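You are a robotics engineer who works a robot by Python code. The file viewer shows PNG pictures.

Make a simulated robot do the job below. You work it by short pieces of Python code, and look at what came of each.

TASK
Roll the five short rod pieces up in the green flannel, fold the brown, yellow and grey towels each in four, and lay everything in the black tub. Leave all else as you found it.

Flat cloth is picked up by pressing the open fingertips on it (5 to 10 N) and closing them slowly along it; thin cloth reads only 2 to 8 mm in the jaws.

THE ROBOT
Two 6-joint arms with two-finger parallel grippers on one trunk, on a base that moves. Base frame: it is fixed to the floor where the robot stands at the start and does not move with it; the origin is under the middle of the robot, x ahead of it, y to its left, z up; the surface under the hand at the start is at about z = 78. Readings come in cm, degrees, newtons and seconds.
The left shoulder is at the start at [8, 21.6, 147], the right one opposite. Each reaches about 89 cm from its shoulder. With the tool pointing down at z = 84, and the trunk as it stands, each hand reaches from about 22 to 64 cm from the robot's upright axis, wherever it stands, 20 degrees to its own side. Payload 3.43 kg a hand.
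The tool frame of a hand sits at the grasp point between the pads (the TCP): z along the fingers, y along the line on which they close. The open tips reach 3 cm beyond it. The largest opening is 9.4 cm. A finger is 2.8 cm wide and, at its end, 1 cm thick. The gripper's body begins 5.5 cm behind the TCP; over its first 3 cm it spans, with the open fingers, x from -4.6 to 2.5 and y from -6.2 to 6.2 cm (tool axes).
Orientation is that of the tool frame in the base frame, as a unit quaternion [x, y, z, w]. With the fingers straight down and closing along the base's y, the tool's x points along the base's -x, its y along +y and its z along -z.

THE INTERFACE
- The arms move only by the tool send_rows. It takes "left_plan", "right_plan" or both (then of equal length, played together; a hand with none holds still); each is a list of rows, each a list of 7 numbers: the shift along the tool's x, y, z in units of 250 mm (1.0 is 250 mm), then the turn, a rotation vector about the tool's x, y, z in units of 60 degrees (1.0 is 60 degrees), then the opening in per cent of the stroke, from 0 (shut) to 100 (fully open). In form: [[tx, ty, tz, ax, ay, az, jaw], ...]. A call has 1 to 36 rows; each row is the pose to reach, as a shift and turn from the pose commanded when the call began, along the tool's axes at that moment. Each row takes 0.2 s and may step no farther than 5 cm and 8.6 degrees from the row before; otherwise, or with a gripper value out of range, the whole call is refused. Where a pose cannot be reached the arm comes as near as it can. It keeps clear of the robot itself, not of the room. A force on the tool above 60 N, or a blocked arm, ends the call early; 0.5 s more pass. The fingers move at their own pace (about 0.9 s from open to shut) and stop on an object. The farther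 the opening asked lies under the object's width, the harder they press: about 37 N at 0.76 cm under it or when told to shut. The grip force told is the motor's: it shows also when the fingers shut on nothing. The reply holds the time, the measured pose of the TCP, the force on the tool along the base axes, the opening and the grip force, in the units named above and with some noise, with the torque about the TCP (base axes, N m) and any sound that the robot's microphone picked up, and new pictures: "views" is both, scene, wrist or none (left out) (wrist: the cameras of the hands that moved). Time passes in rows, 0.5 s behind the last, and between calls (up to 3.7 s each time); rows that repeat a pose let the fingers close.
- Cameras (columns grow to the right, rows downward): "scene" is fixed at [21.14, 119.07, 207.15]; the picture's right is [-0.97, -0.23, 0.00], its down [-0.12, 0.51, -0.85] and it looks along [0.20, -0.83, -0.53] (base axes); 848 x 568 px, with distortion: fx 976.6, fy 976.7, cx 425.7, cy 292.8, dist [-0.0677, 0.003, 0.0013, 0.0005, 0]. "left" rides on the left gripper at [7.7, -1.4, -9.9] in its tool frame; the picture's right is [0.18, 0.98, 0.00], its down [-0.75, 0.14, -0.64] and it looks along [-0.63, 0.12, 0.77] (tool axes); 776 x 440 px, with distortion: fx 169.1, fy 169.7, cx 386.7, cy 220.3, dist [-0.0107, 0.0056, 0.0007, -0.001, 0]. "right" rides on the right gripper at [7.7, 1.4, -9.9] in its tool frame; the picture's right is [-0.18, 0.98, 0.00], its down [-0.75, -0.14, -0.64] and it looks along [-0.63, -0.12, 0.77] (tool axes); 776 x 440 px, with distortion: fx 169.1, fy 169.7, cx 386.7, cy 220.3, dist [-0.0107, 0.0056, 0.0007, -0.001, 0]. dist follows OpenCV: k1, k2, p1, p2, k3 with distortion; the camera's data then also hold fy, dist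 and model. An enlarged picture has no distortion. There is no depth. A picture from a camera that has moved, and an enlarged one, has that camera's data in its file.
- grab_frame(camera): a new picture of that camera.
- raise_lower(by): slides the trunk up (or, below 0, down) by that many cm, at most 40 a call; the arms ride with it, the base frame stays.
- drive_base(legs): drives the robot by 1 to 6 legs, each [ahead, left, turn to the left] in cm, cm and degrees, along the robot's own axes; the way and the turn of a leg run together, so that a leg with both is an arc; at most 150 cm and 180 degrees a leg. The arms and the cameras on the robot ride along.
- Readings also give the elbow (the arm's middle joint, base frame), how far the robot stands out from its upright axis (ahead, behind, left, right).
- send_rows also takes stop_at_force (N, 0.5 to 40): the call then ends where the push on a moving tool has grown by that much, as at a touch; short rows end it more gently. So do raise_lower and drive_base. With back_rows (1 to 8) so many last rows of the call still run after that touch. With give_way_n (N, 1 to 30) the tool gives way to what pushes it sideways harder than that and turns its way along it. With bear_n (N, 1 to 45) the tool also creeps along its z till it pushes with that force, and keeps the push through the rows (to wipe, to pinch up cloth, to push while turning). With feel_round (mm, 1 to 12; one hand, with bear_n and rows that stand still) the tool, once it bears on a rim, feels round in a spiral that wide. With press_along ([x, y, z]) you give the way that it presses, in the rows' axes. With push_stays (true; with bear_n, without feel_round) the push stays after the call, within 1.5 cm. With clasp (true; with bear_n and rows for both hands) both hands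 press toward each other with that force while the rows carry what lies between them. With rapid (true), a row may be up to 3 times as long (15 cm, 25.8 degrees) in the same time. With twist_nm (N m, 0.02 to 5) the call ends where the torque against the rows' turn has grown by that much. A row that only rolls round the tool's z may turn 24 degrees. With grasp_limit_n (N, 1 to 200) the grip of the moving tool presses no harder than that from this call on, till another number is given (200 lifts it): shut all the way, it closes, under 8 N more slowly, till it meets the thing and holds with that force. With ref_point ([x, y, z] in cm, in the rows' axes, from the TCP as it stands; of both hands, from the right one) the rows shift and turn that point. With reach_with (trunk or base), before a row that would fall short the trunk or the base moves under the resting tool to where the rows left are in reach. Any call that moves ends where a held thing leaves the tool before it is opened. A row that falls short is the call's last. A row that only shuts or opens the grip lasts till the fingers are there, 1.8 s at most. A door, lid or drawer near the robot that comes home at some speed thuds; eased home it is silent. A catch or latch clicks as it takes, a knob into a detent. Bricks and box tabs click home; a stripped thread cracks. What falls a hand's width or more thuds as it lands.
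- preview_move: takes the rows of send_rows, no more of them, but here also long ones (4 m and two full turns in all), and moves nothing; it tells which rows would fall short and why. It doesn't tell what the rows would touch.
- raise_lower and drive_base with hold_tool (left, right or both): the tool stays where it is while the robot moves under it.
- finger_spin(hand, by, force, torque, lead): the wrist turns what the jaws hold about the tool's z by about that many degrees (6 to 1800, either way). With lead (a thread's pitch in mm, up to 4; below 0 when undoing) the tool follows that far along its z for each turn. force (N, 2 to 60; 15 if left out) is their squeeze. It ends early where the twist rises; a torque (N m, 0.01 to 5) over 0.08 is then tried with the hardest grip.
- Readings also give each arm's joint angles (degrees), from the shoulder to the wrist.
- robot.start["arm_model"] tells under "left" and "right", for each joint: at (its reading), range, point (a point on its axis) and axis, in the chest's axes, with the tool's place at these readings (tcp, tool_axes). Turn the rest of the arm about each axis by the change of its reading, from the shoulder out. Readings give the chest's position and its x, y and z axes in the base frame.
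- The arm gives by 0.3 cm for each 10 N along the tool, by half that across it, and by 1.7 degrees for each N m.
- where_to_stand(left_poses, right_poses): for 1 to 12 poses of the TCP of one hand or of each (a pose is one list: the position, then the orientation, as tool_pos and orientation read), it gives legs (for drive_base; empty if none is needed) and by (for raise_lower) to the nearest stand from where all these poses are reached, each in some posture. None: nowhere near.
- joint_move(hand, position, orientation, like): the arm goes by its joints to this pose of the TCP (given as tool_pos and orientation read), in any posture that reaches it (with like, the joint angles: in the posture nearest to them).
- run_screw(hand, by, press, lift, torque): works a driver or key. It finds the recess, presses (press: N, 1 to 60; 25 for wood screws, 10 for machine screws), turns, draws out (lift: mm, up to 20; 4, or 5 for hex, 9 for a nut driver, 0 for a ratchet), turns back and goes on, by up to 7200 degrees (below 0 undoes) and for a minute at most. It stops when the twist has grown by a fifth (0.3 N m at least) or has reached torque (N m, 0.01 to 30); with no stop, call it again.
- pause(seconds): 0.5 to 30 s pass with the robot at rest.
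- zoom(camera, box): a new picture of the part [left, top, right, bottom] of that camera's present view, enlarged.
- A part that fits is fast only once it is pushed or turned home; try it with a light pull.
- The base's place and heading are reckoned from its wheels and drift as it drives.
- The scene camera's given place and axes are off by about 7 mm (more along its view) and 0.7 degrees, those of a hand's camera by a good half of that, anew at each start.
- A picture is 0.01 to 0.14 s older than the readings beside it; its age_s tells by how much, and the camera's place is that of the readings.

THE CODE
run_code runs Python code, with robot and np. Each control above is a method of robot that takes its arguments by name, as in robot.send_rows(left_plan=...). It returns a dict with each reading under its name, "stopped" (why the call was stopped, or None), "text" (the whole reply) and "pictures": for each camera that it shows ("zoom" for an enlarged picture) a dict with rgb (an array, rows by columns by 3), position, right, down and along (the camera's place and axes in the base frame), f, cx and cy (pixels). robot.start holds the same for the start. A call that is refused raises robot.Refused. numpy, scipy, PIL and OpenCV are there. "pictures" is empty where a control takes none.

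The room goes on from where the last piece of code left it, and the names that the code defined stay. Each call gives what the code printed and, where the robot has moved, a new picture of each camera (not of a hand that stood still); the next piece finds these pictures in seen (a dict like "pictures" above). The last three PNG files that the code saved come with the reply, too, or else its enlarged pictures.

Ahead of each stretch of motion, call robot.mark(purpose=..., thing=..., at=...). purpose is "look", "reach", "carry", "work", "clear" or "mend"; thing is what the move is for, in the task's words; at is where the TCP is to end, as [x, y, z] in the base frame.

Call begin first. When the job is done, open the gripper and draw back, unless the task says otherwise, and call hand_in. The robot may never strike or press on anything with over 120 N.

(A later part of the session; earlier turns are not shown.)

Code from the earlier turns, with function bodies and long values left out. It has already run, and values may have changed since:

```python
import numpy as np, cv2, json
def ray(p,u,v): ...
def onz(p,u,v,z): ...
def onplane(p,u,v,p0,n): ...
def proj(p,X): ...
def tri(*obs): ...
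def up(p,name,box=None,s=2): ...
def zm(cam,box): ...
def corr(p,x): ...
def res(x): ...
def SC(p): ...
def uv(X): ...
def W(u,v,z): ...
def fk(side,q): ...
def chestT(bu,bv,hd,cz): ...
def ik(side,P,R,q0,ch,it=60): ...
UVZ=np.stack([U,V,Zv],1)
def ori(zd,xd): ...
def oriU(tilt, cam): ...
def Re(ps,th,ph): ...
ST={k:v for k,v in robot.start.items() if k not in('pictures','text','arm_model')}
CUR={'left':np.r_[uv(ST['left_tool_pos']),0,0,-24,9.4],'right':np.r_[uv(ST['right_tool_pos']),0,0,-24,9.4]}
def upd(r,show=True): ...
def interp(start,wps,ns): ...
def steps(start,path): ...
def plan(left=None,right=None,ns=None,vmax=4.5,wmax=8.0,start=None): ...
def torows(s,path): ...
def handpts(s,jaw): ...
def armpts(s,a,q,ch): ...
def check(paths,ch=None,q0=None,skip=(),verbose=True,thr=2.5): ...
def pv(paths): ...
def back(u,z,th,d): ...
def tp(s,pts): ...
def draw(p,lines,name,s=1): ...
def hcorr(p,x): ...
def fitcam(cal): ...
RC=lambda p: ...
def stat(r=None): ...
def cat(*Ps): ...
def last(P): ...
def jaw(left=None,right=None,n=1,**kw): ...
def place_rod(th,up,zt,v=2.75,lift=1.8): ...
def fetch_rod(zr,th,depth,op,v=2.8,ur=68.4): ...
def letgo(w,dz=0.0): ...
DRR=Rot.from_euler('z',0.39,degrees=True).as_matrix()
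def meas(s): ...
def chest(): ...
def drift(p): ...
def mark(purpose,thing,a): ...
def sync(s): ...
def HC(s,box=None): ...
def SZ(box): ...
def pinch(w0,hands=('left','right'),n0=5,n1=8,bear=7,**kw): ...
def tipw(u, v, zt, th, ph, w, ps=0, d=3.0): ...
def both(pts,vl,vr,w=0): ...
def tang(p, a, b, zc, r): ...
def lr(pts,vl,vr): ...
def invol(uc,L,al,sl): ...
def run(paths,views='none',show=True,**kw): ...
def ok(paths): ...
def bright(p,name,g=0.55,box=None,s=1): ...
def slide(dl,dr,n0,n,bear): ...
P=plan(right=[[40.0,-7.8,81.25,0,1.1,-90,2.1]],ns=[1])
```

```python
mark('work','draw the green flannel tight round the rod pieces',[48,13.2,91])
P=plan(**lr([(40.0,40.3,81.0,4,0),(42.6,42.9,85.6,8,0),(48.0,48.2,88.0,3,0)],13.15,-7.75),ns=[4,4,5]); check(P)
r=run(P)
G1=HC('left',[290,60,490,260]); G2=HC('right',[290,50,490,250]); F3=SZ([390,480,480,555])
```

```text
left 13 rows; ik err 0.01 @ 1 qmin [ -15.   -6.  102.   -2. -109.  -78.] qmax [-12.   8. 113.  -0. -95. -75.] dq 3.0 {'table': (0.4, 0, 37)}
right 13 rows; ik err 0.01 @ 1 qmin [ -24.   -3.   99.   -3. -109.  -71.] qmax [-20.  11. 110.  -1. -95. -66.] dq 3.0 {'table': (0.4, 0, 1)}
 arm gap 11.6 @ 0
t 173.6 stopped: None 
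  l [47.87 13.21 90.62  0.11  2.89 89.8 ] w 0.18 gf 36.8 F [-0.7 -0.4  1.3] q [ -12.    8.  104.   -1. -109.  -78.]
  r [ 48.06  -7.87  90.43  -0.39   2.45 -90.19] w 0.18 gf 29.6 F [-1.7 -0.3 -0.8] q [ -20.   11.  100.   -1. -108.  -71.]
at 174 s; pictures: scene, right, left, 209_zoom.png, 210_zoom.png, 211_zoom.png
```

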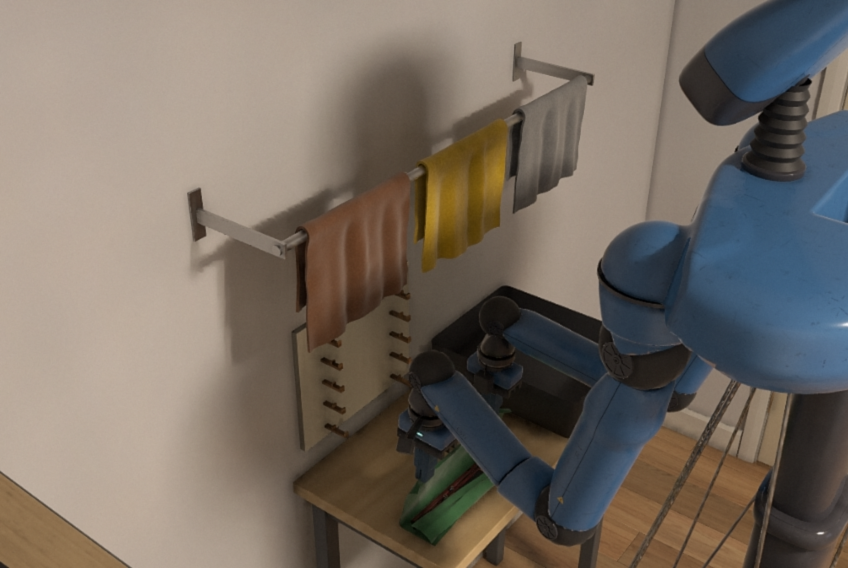

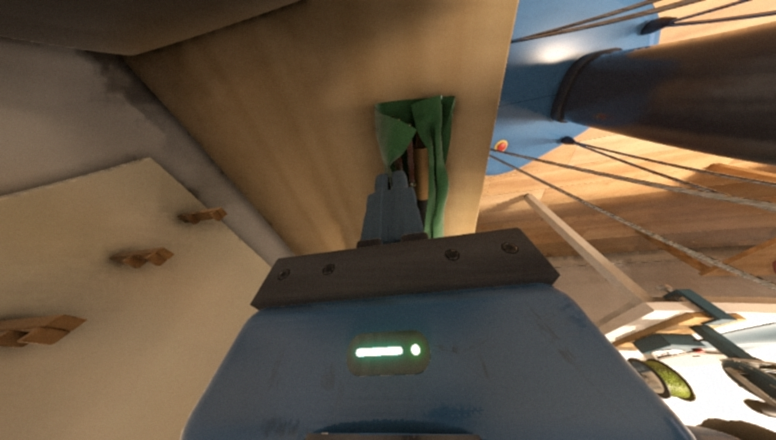

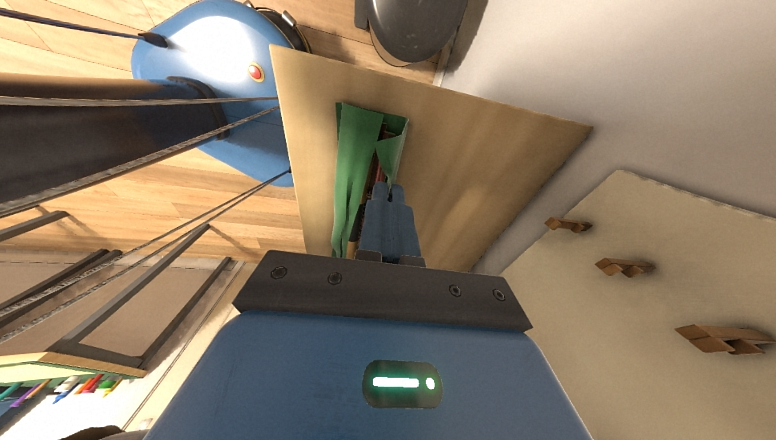

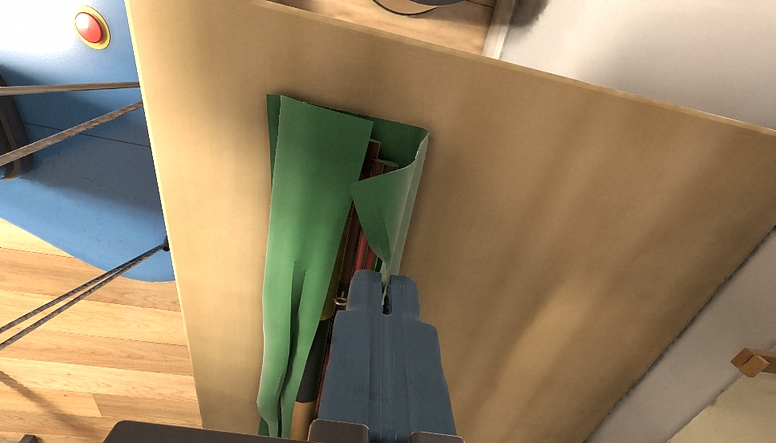

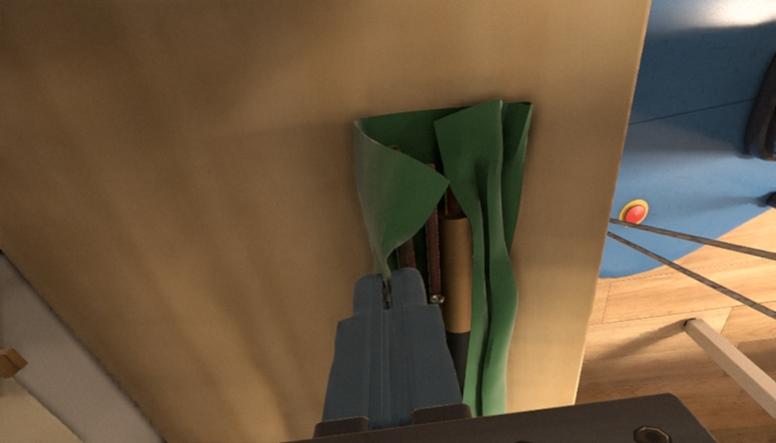

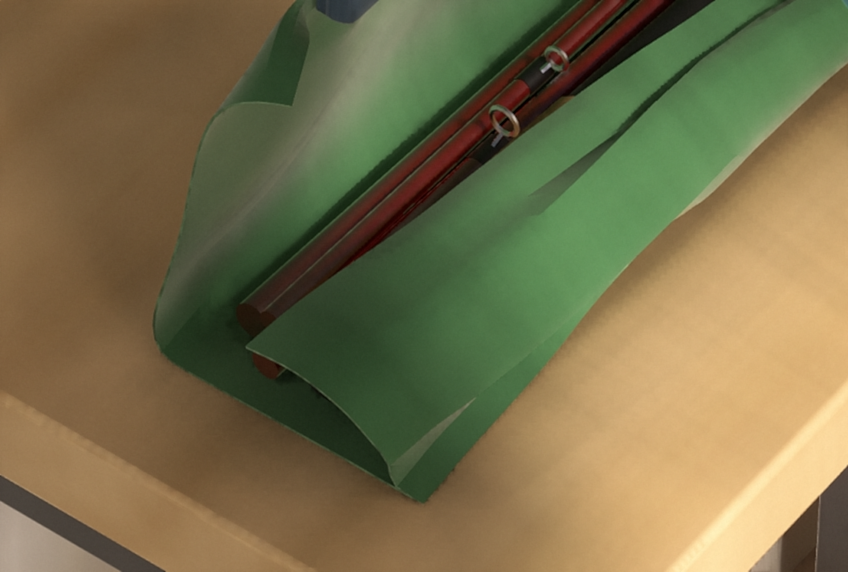

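```python
mark('mend','green flannel, to redo the first turn',tipw(60,13.15,78.9,8,90,0))
P=plan(**lr([(54.5,54.7,85.3,3,0),(58.3,58.5,80.6,6,0),(60.2,60.4,78.8,8,0)],13.15,-7.75),ns=[4,4,4]); check(P)
if ok(P): r=run(P)
r=jaw(left=2.2,right=2.2)
P=plan(**lr([(60.0,60.2,81.5,8,2.2),(55,55,85.5,0,2.2),(48.5,48.5,85,0,2.2)],12,-6.5),ns=[3,3,4]); check(P)
r=run(P)
G1=HC('left',[270,50,530,270]); G2=HC('right',[250,40,510,260]); F3=SZ([350,450,500,560])
```

```text
left 12 rows; ik err 0.01 @ 0 qmin [ -12.    9.   65.   -1. -108.  -80.] qmax [-10.  24. 102.  -1. -81. -78.] dq 6.0 {'table': (0.7, 11, 31), 'pegL': (1.4, 11, 18)}
right 12 rows; ik err 0.01 @ 0 qmin [ -19.   12.   60.   -2. -108.  -74.] qmax [-16.  27.  98.  -1. -79. -71.] dq 6.0 {'table': (0.7, 11, 1), 'pegR': (1.3, 11, 48)}
 arm gap 11.7 @ 4
t 176.6 stopped: None 
  l [59.77 13.13 81.67  0.55  7.76 90.79] w 0.18 gf 37.3 F [-1.5 -0.8  1.7] q [-10.  24.  65.  -2. -81. -80.]
  r [ 59.98  -7.68  81.7    0.91   7.82 -89.01] w 0.18 gf 29.3 F [ 0.3 -0.1  0. ] q [-16.  27.  60.  -2. -80. -74.]
t 177.7 stopped: None 
  l [59.74 13.09 81.71  0.86  7.76 91.1 ] w 2.18 gf 0.2 F [-1.3 -0.6  1.4] q [-10.  24.  65.  -2. -81. -80.]
  r [ 60.01  -7.69  81.67   1.4    7.82 -88.51] w 2.18 gf 0.1 F [ 0.8 -0.2 -0.1] q [-16.  27.  60.  -2. -79. -74.]
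left 10 rows; ik err 0.01 @ 9 qmin [ -13.   10.   66.   -2. -107.  -80.] qmax [-10.  24.  96.  -0. -82. -77.] dq 7.0 {'table': (0.9, 0, 31), 'pegL': (1.5, 0, 18)}
right 10 rows; ik err 0.01 @ 9 qmin [ -21.   13.   61.   -2. -106.  -74.] qmax [-16.  27.  93.   0. -80. -70.] dq 7.0 {'table': (0.9, 0, 7), 'pegR': (1.2, 0, 48)}
 arm gap 9.3 @ 5
t 180.3 stopped: None 
  l [48.49 12.01 87.97 -0.04  0.29 90.22] w 2.18 gf 0.0 F [ 0.1 -1.   0.7] q [ -13.   10.   97.    0. -106.  -77.]
  r [ 48.49  -6.5   88.07  -0.01   0.1  -89.9 ] w 2.18 gf 0.1 F [ 0.5  0.1 -1.4] q [ -21.   13.   93.    0. -106.  -70.]
at 180 s; pictures: scene, right, left, 217_zoom.png, 218_zoom.png, 219_zoom.png
```

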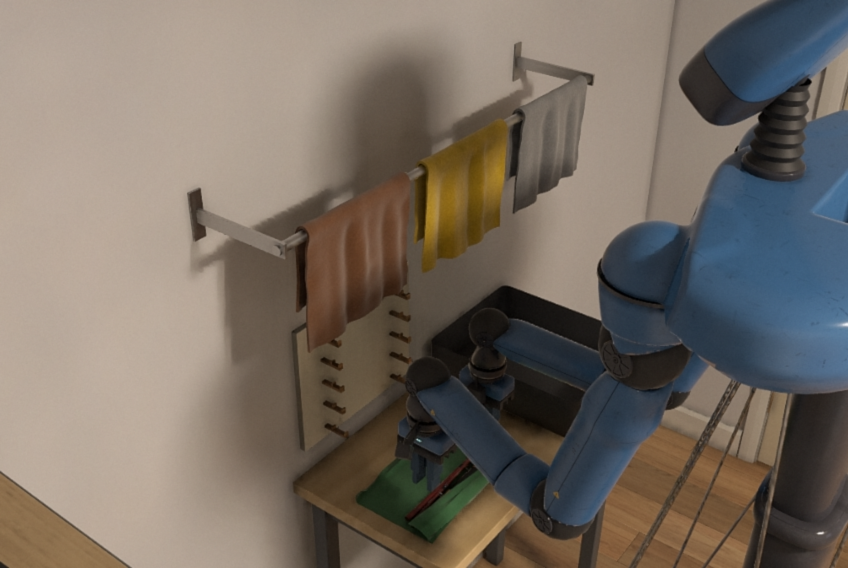

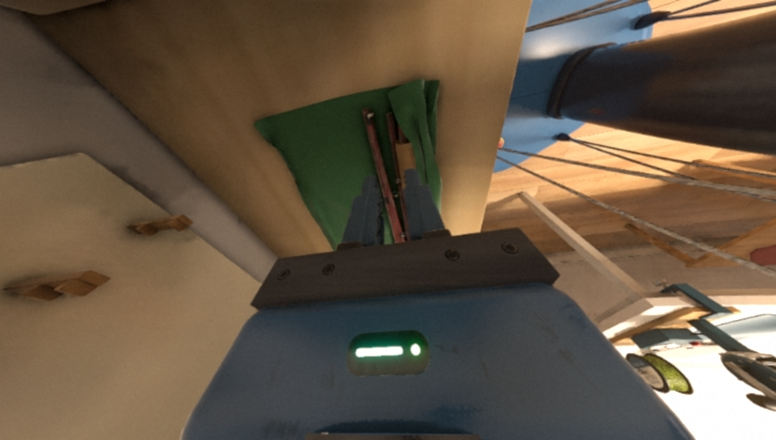

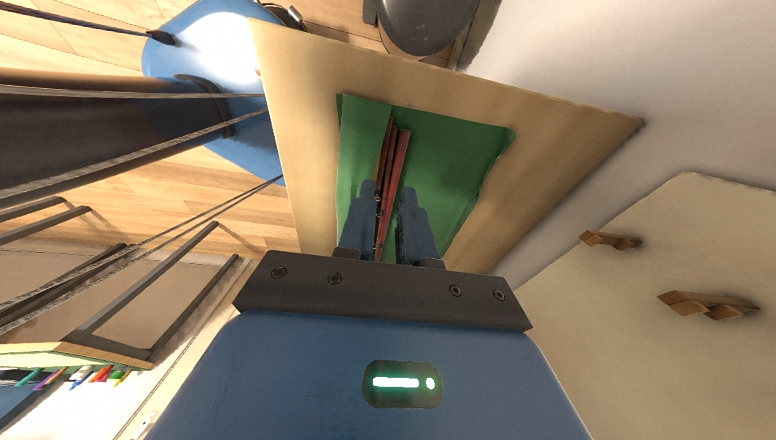

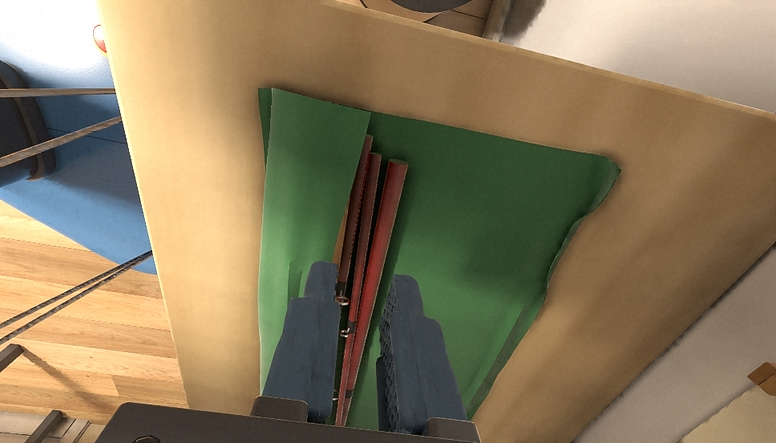

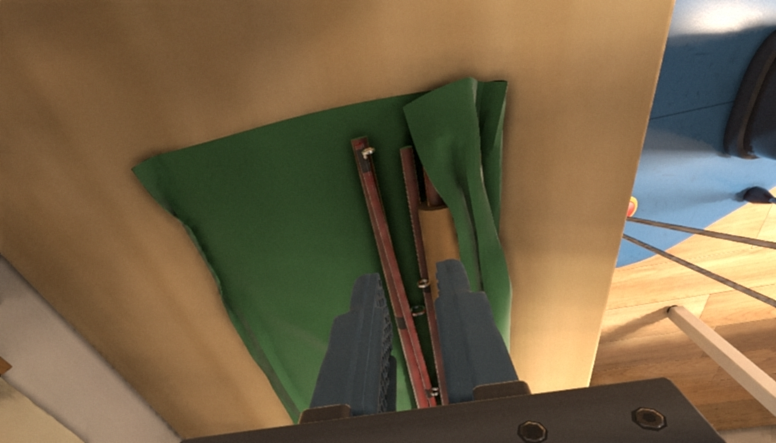

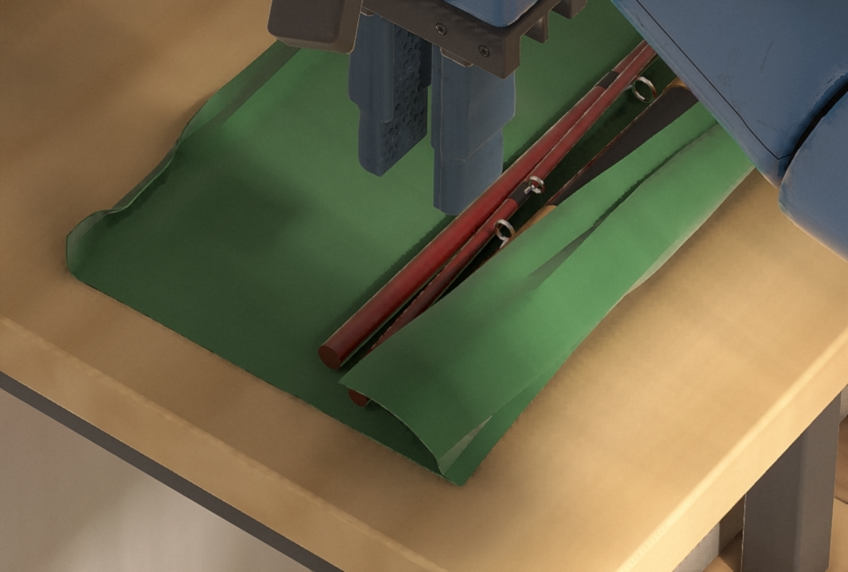

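```python
G1=HC('left',[320,80,440,200]); G2=HC('right',[340,65,460,205]); F3=SZ([400,470,490,548])
bright(G1,'a.png',0.7,s=1.6); bright(G2,'b.png',0.6,s=1.6); bright(F3,'c.png',0.7,s=1.4)
```

```text
at 180 s; pictures: a.png, b.png, c.png
```

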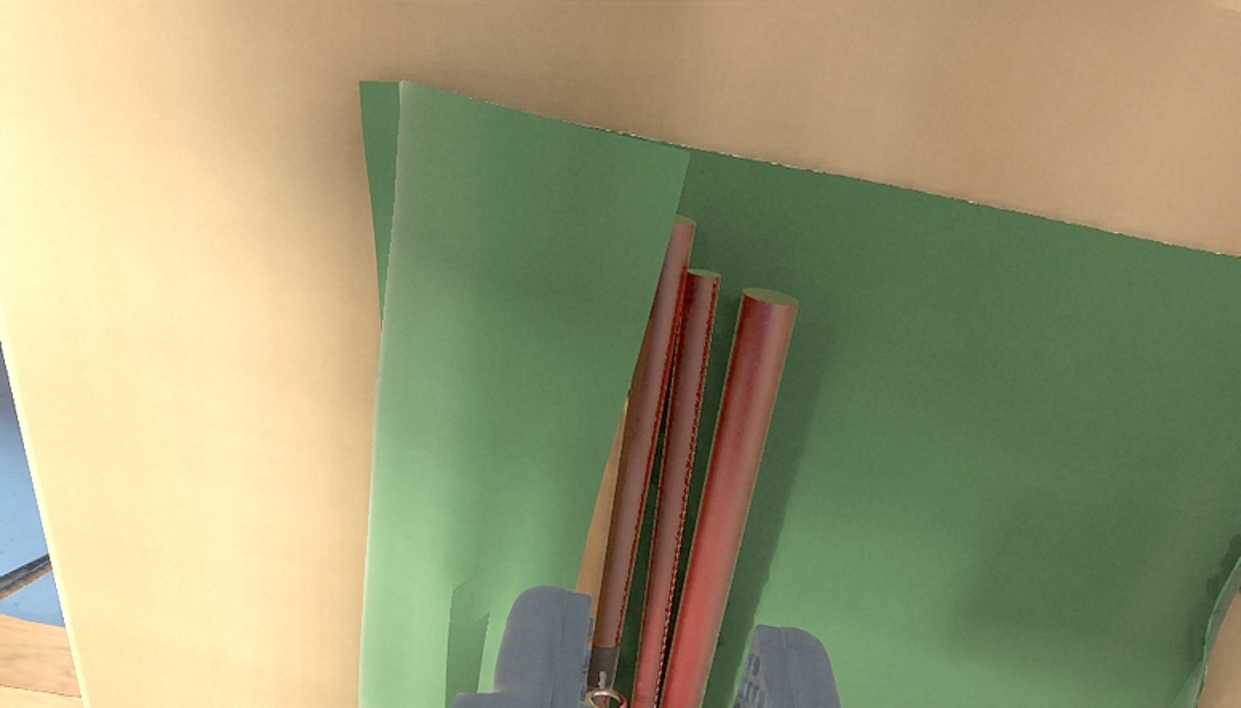

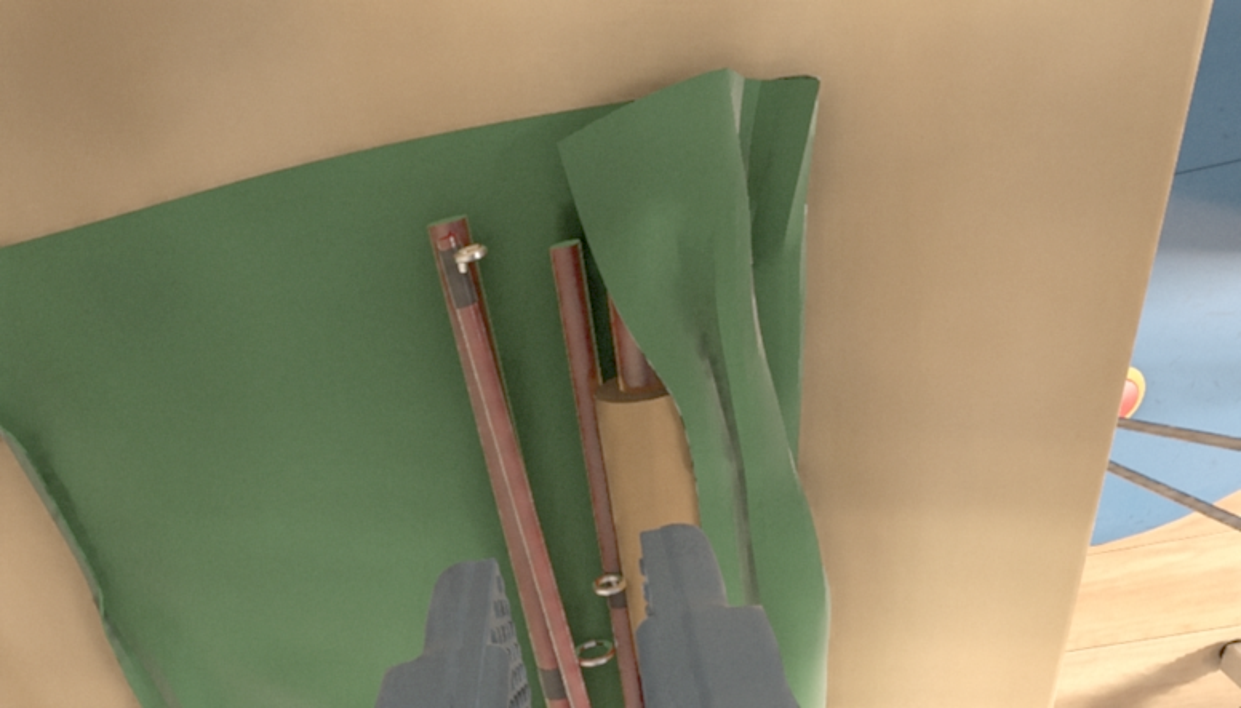

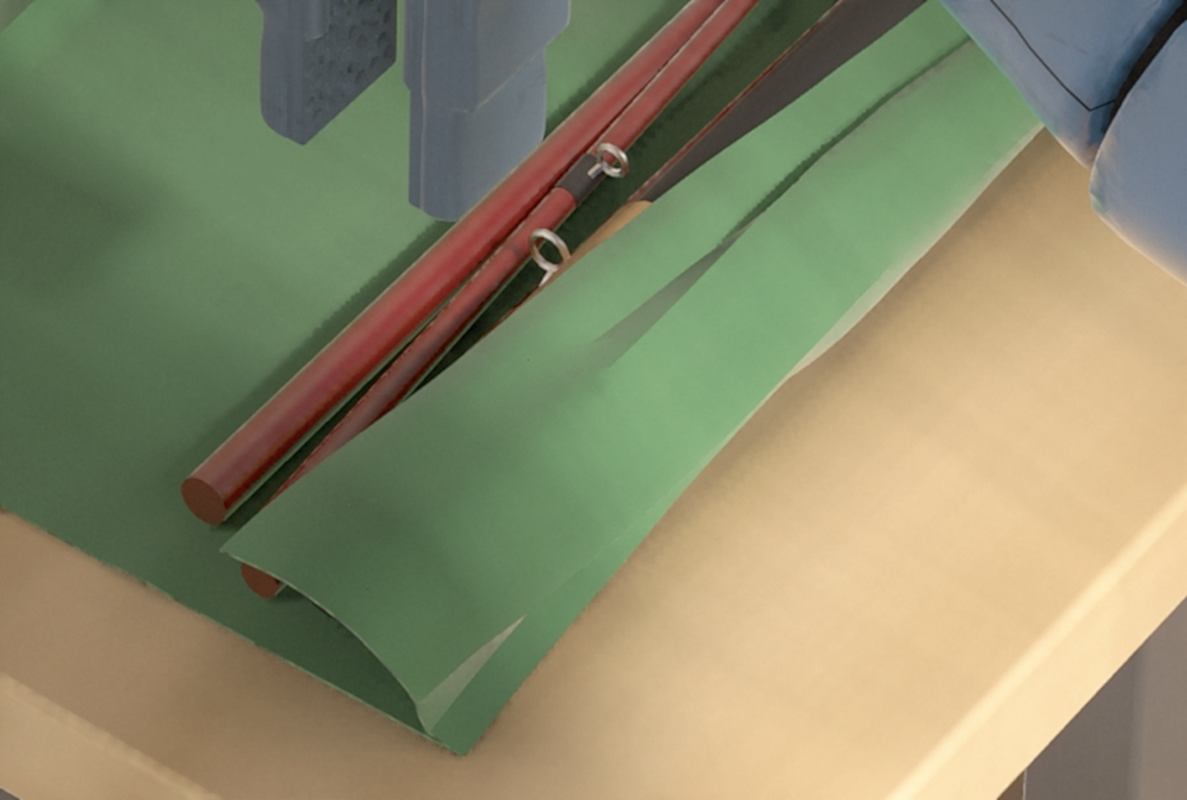

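```python
def curve3d(pa,pts_a,pb,poly_b,zr=(77.5,84)):
    B=np.array(poly_b,float); out=[]
    for a,b in pts_a:
        zs=np.arange(zr[0],zr[1],0.02); X=np.array([onz(pa,a,b,z) for z in zs]); q=proj(pb,X)
        d=np.full(len(zs),1e9)
        for p0,p1 in zip(B[:-1],B[1:]):
            t=np.clip((q-p0)@(p1-p0)/((p1-p0)@(p1-p0)),0,1); d=np.minimum(d,np.linalg.norm(q-(p0+t[:,None]*(p1-p0)),axis=1))
        i=d.argmin(); out.append(np.r_[uv(X[i]),d[i]].round(1))
    return out
sc=lambda L,s:[(a/s,b/s) for a,b in L]
edgeS=sc([(221,550),(320,467),(420,390),(540,285),(640,205),(790,100),(930,0)],1.4)
print('edge',curve3d(G1,sc([(690,153),(640,350),(600,500),(578,590)],1.6),F3,edgeS))
print('rod4',uv(tri((G1,770/1.6,298/1.6),(F3,203/1.4,500/1.4))[0]), 'rod2',uv(tri((G1,680/1.6,220/1.6),(F3,260/1.4,580/1.4))[0]),tri((G1,680/1.6,220/1.6),(F3,260/1.4,580/1.4))[1])
print('nearfold L',[uv(onz(G1,a/1.6,b/1.6,z)).round(1) for a,b,z in[(360,82,78.3),(380,330,78.6),(362,650,79)]])
for z in(80,80.8): print('edge R',z,[uv(onz(G2,a/1.6,b/1.6,z)).round(1)[:2] for a,b in[(558,143),(610,295),(680,410),(700,520)]],'ridge',[uv(onz(G2,a/1.6,b/1.6,z)).round(1)[:2] for a,b in[(738,75),(755,310),(795,470),(828,600)]])
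print('near fold R',uv(onz(G2,818/1.6,78/1.6,78.4)),'rods R',[uv(onz(G2,a/1.6,b/1.6,z)).round(1)[:2] for a,b,z in[(448,222,78.8),(566,245,78.6),(635,393,79.6),(555,680,78.8)]])
print('handle',tang(G2,597/1.6,400/1.6,79.4,1.13),tang(G2,630/1.6,620/1.6,79.4,1.13),tang(G1,628/1.6,395/1.6,79.4,1.13),tang(G1,598/1.6,590/1.6,79.4,1.13))
```

```text
edge [array([47.9, 18.1, 80. ,  0.1]), array([47.6, 15.3, 80.2,  0.1]), array([47.3, 12.7, 80.2,  0. ]), array([47.1, 11. , 80.4,  0. ])]
rod4 [49.78 16.13 78.43] rod2 [47.96 16.93 78.22] [0.01, 0.01]
nearfold L [array([42.7, 17.9, 78.3]), array([43. , 14.4, 78.6]), array([42.8,  8. , 79. ])]
edge R 80 [array([ 47.9, -12.5]), array([ 47.4, -10.1]), array([46.3, -7.8]), array([46.1, -5.5])] ridge [array([ 44.9, -12.8]), array([44.8, -9.4]), array([44.1, -6.2]), array([43.3, -3. ])]
edge R 80.8 [array([ 47.9, -12.6]), array([ 47.4, -10.3]), array([46.4, -8.1]), array([46.2, -5.8])] ridge [array([ 45.1, -12.9]), array([44.9, -9.6]), array([44.2, -6.5]), array([43.5, -3.4])]
near fold R [ 43.28 -12.48  78.4 ] rods R [array([ 50.2, -11.7]), array([ 48.1, -10.9]), array([47.2, -8.2]), array([50.1, -1.2])]
handle (np.float64(46.8), np.float64(-8.2)) (np.float64(46.79), np.float64(-3.0)) (np.float64(46.39), np.float64(14.3)) (np.float64(46.4), np.float64(10.5))
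at 180 s; pictures: none, as the robot has not moved
```

```python
mark('mend','inner flap of the green flannel',[46.7,12.2,83.7])
P=plan(left=[[46.75,12.2,84.8,0,0,0,2.6]],ns=[8]); check(P)
if ok(P): r=run(P)
G1=HC('left',[60,60,560,300]); F3=SZ([400,455,510,548]); G2=HC('right',[300,65,520,250])
```

```text
left 17 rows; ik err 0.0 @ 8 qmin [ -13.    7.   95.   -0. -106.  -76.] qmax [ -13.   10.   97.   -0. -102.   14.] dq 8.0 {}
 arm gap 7.5 @ 10
t 183.9 stopped: None 
  l [46.79 12.22 84.77  0.   -0.    0.  ] w 2.47 gf 0.1 F [-0.7 -1.   2.5] q [ -13.    7.   95.    0. -102.   14.]
  r [ 48.49  -6.51  88.07  -0.01   0.1  -89.9 ] w 2.18 gf 0.1 F [ 0.5  0.1 -1.3] q [ -21.   13.   93.    0. -106.  -70.]
at 184 s; pictures: scene, left, 226_zoom.png, 227_zoom.png, 228_zoom.png
```

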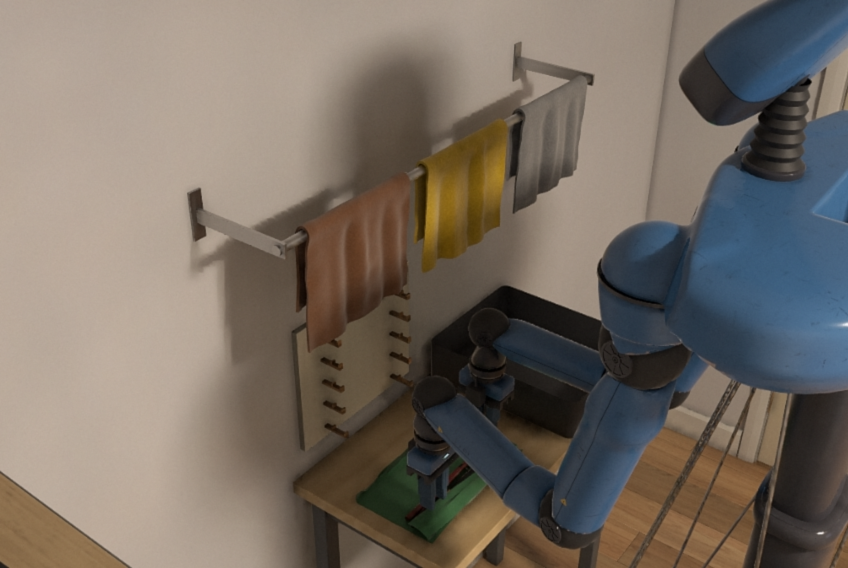

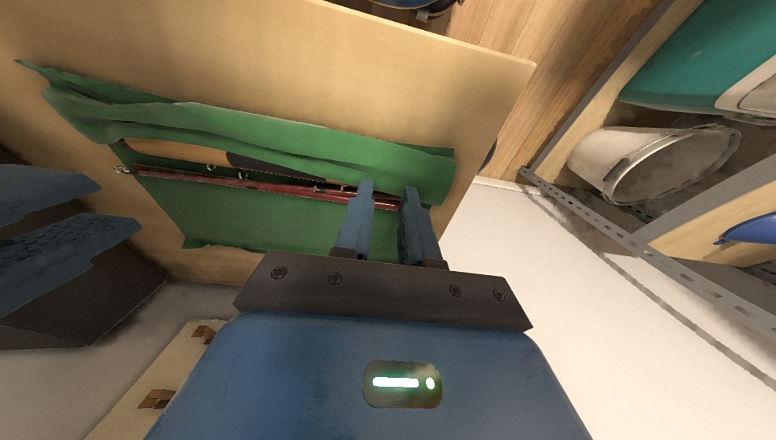

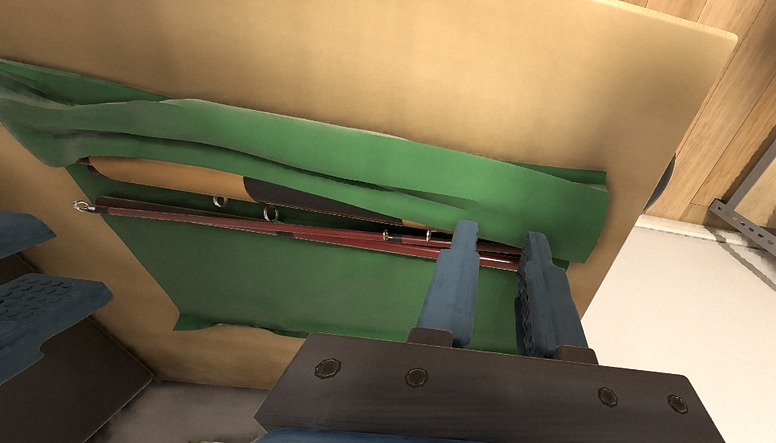

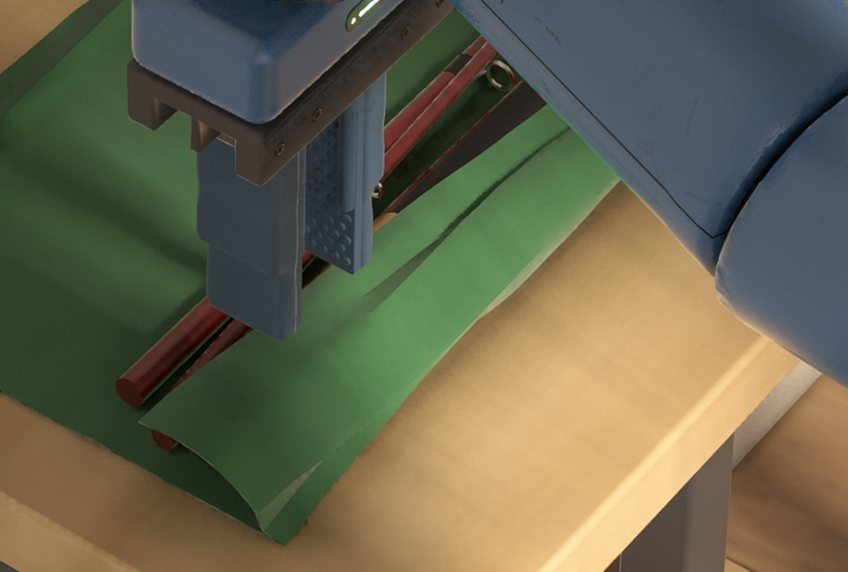

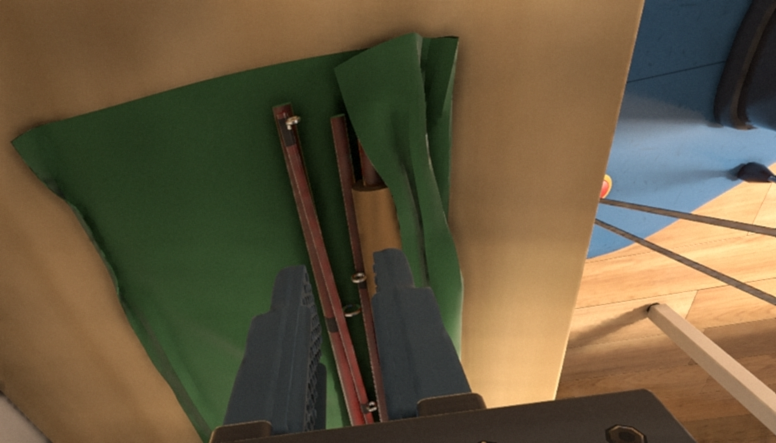

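```python
mark('mend','inner flap of the green flannel',[46.7,12.2,83.5])
P=plan(left=[[46.7,12.2,83.9,0,0,0,2.6]],ns=[2])
r=run(P,show=False)
r=pinch(2.6,hands=('left',),n0=5,n1=6,bear=6)
G1=HC('left',[100,60,500,260]); F3=SZ([400,470,490,548])
```

```text
t 189.0 stopped: None 
  l [46.75 12.15 83.39 -0.    0.    0.  ] w 0.0 gf 28.8 F [-0.8 -1.2  5.5] q [-14.   6.  93.  -0. -99.  14.]
  r [ 48.46  -6.53  88.07  -0.02   0.1  -89.91] w 2.18 gf 0.1 F [ 0.5  0.1 -1.3] q [ -21.   13.   93.    0. -106.  -70.]
at 189 s; pictures: scene, left, 232_zoom.png, 233_zoom.png
```

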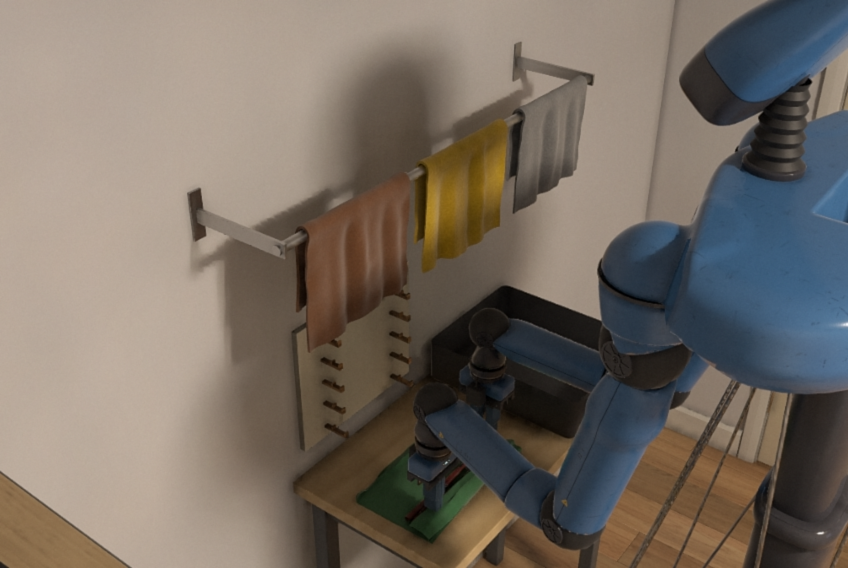

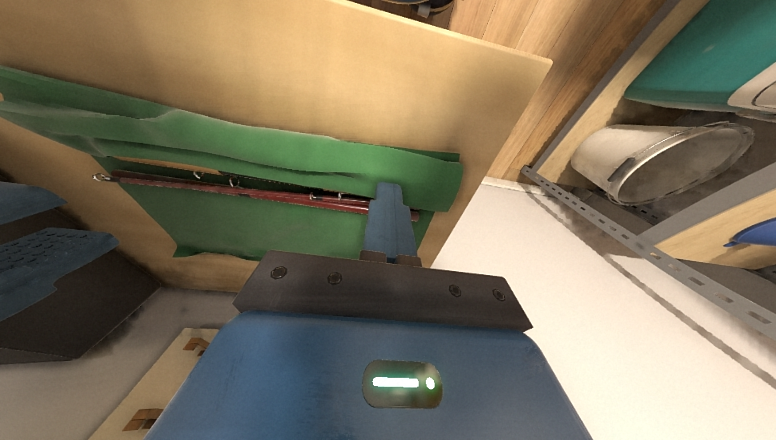

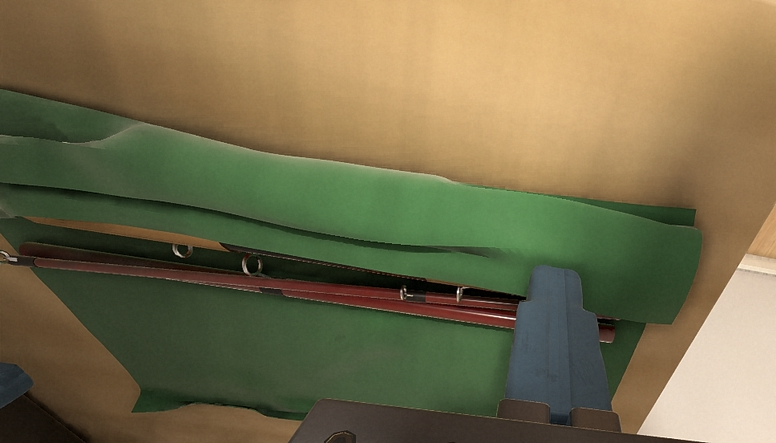

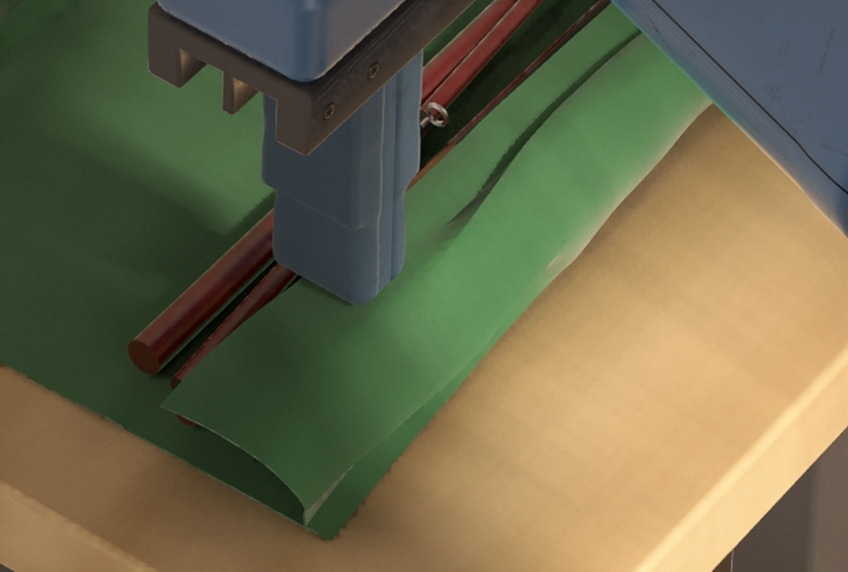

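```python
def raw(s,rows,**kw):   # rows: dx,dy,dz (cm, tool), ax,ay,az (deg), jaw (cm)
    CUR[s][6]=rows[-1][6]
    return upd(robot.send_rows(**{s+'_plan':[[r[0]/25,r[1]/25,r[2]/25,r[3]/60,r[4]/60,r[5]/60,r[6]/9.4*100] for r in rows]},**kw),False)
def FT(s):
    R_=meas(s)[1]; return R_.T@(DRR@np.array(ST[s+'_wrist_force'])), R_.T@(DRR@np.array(ST[s+'_torque']))
print('closed pressing',FT('left'))
mark('mend','inner flap of the green flannel',[46.7,12.2,83.4])
raw('left',[[0,0,-0.5,0,0,0,0],[0,0,-0.7,1.3,0,0,1.5],[0,0,-0.5,1.3,0,0,3.0],[0,0,-0.5,1.3,0,0,3.0]]); f0=FT('left'); print('free',f0,CUR['left'])
raw('left',[[0,0,0,0,0,0,3.0]]*5,bear_n=8); f1=FT('left'); print('press',f1,CUR['left'])
print('contact y (cm)',(f1[1][0]-f0[1][0])/(f1[0][2]-f0[0][2])*100)
G1=HC('left',[300,120,500,240]); G2=HC('right',[300,65,520,250])
```

```text
closed pressing (array([ 0.74, -1.21, -5.51]), array([-0.13, -0.05, -0.16]))
free (array([ 0.49, -2.56, -1.04]), array([-0.3 , -0.12, -0.13])) [46.7  12.17 83.73 -0.    0.    0.    3.  ]
press (array([ 0.58, -1.5 , -8.58]), array([-0.47, -0.06, -0.07])) [46.72 12.14 83.4  -0.    0.    0.    3.  ]
contact y (cm) 2.282634330606777
at 191 s; pictures: scene, left, 237_zoom.png, 238_zoom.png
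```

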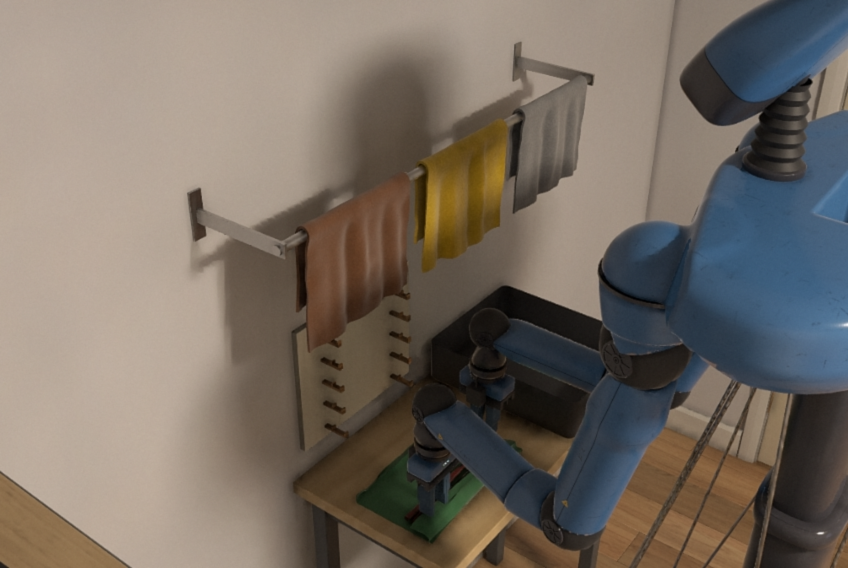

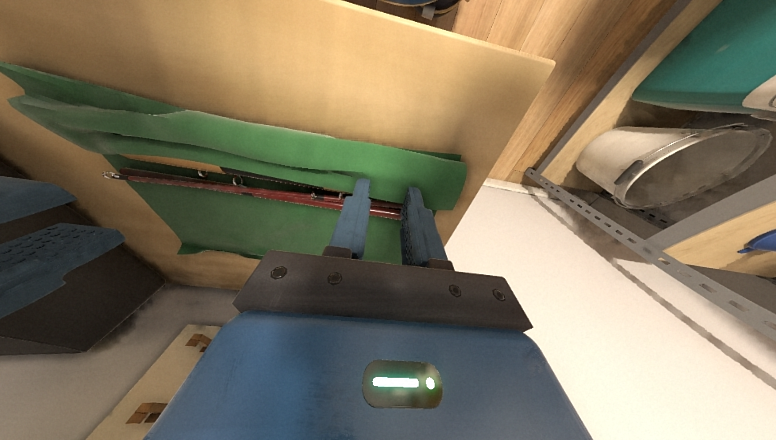

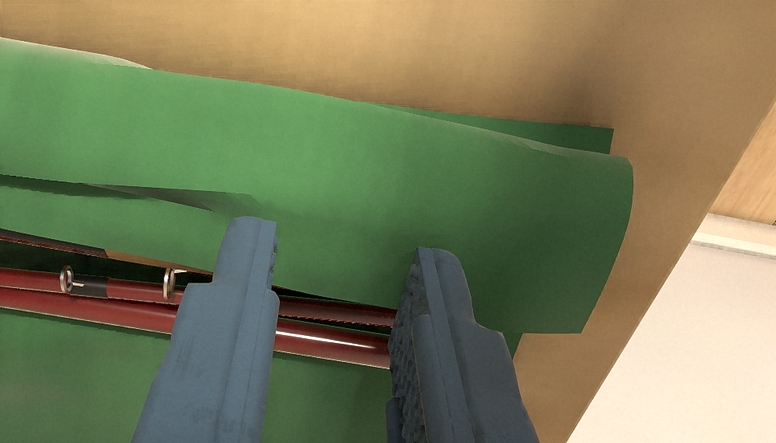

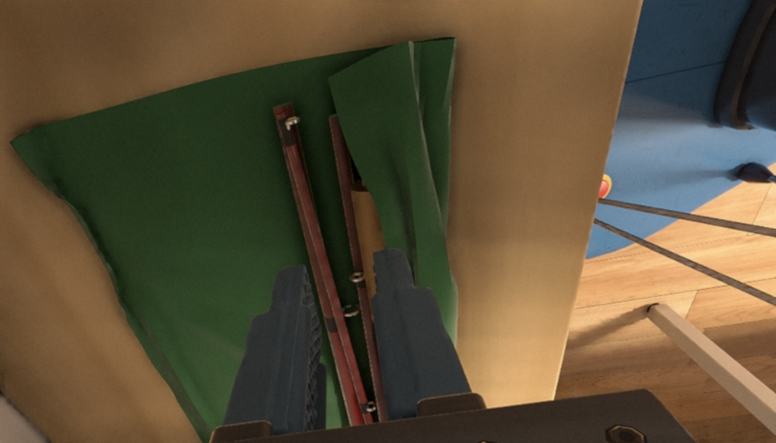

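```python
def tilt(s):
    R_=UVZ.T@meas(s)[1]; return np.degrees(np.arcsin(-R_[2,1])).round(2), np.degrees(np.arcsin(-R_[2,0])).round(2)
print('tilt +y down, +x down',tilt('left'))
raw('left',[[0,0,0,-0.65,0,0,3.0]]*5,bear_n=12); f2=FT('left'); print(tilt('left'),f2,CUR['left'][:3])
print('contact y (cm)',(f2[1][0]-f0[1][0]+0.03*(f2[0][1]-f0[0][1]))/(f2[0][2]-f0[0][2])*100)
```

```text
tilt +y down, +x down (np.float64(0.92), np.float64(0.08))
(np.float64(0.65), np.float64(0.26)) (array([  0.77,  -2.91, -10.97]), array([-0.4 ,  0.04, -0.03])) [46.73 12.16 83.38]
contact y (cm) 1.1574482348131927
at 192 s; pictures: scene
```

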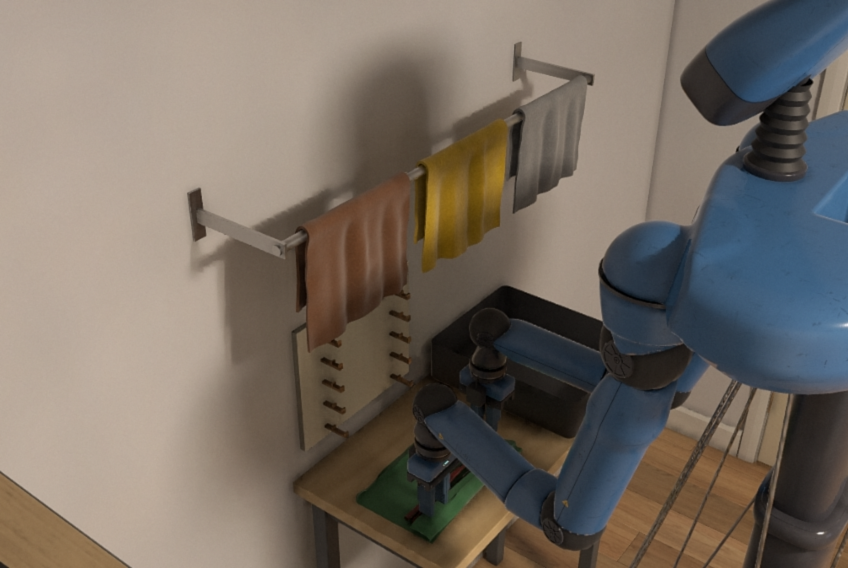

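```python
raw('left',[[0,0,0,-0.15,0,0,w] for w in(3.0,2.6,2.2,1.8,1.4,1.0,0.5,0,0)],bear_n=12); stat(); print(tilt('left'))
G1=HC('left',[200,100,500,250]); F3=SZ([400,470,490,548])
```

```text
l [46.71 12.14 83.37 -0.    0.    0.  ] w 0.65 gf 14.8 F [ 1.2 -0.  12.5] q [-13.   6.  93.   0. -99.  14.]
  r [ 48.4   -6.54  88.11  -0.04   0.1  -89.93] w 2.18 gf 0.1 F [ 0.6 -0.3 -1.3] q [ -21.   13.   93.    0. -106.  -70.]
(np.float64(0.26), np.float64(0.41))
at 201 s; pictures: scene, left, 243_zoom.png, 244_zoom.png
```

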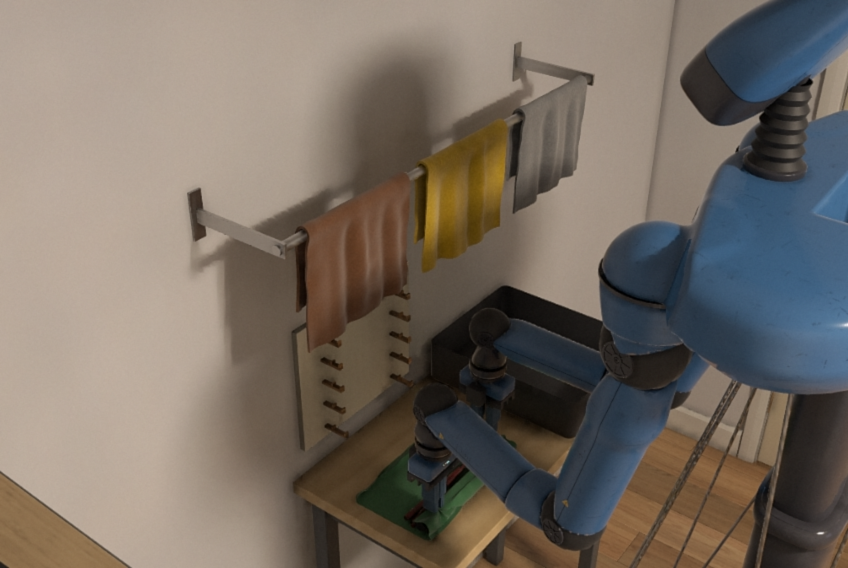

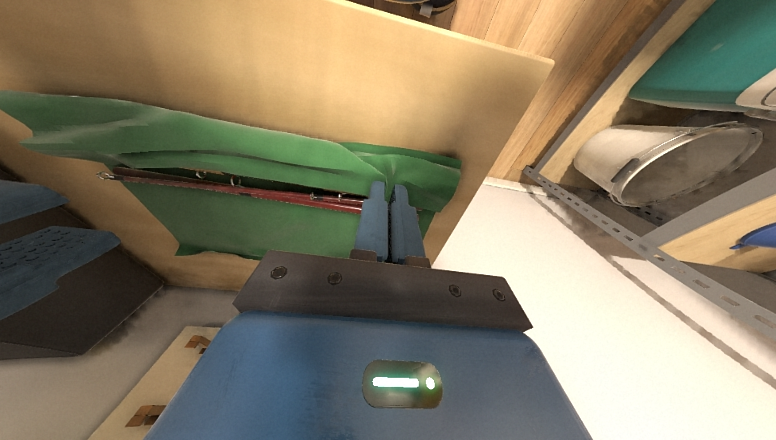

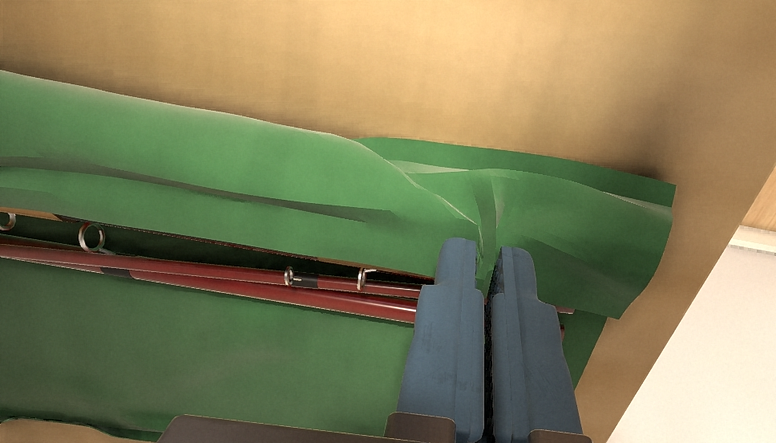

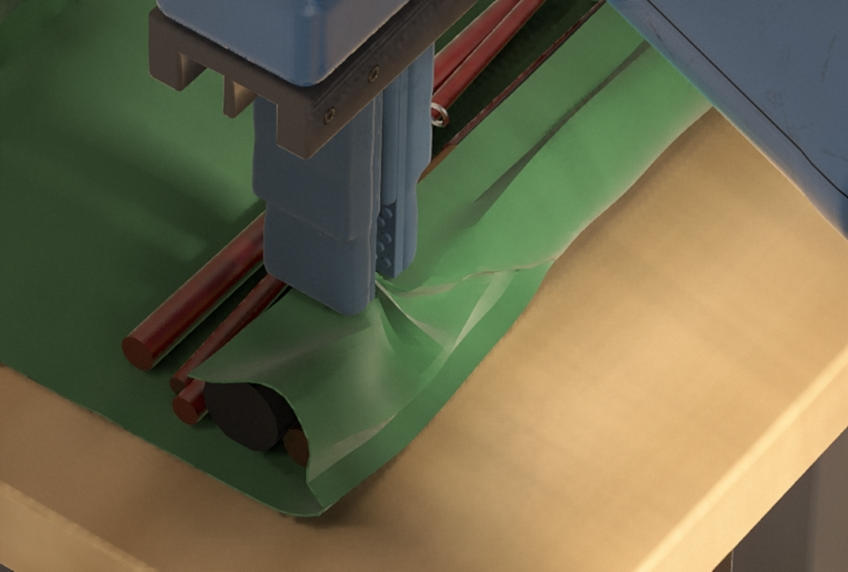

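```python
mark('mend','inner flap of the green flannel',[48,12.6,85.7])
P=plan(left=[[46.9,12.3,84.6,0,0,0,0],[48.0,12.6,85.9,0,0,0,0]],ns=[3,4])
r=run(P)
G1=HC('left',[20,60,500,290]); F3=SZ([400,455,510,548]); G2=HC('right',[300,65,520,250])
```

```text
t 202.2 stopped: None 
  l [48.01 12.61 85.46  0.04 -0.31  0.14] w 0.65 gf 14.2 F [-0.3 -0.7  0.9] q [ -12.    9.   94.    0. -103.   12.]
  r [ 48.48  -6.52  88.08  -0.04   0.1  -89.94] w 2.18 gf 0.1 F [ 0.3 -0.6 -1.4] q [ -21.   13.   93.    0. -106.  -70.]
at 202 s; pictures: scene, left, 247_zoom.png, 248_zoom.png, 249_zoom.png
```

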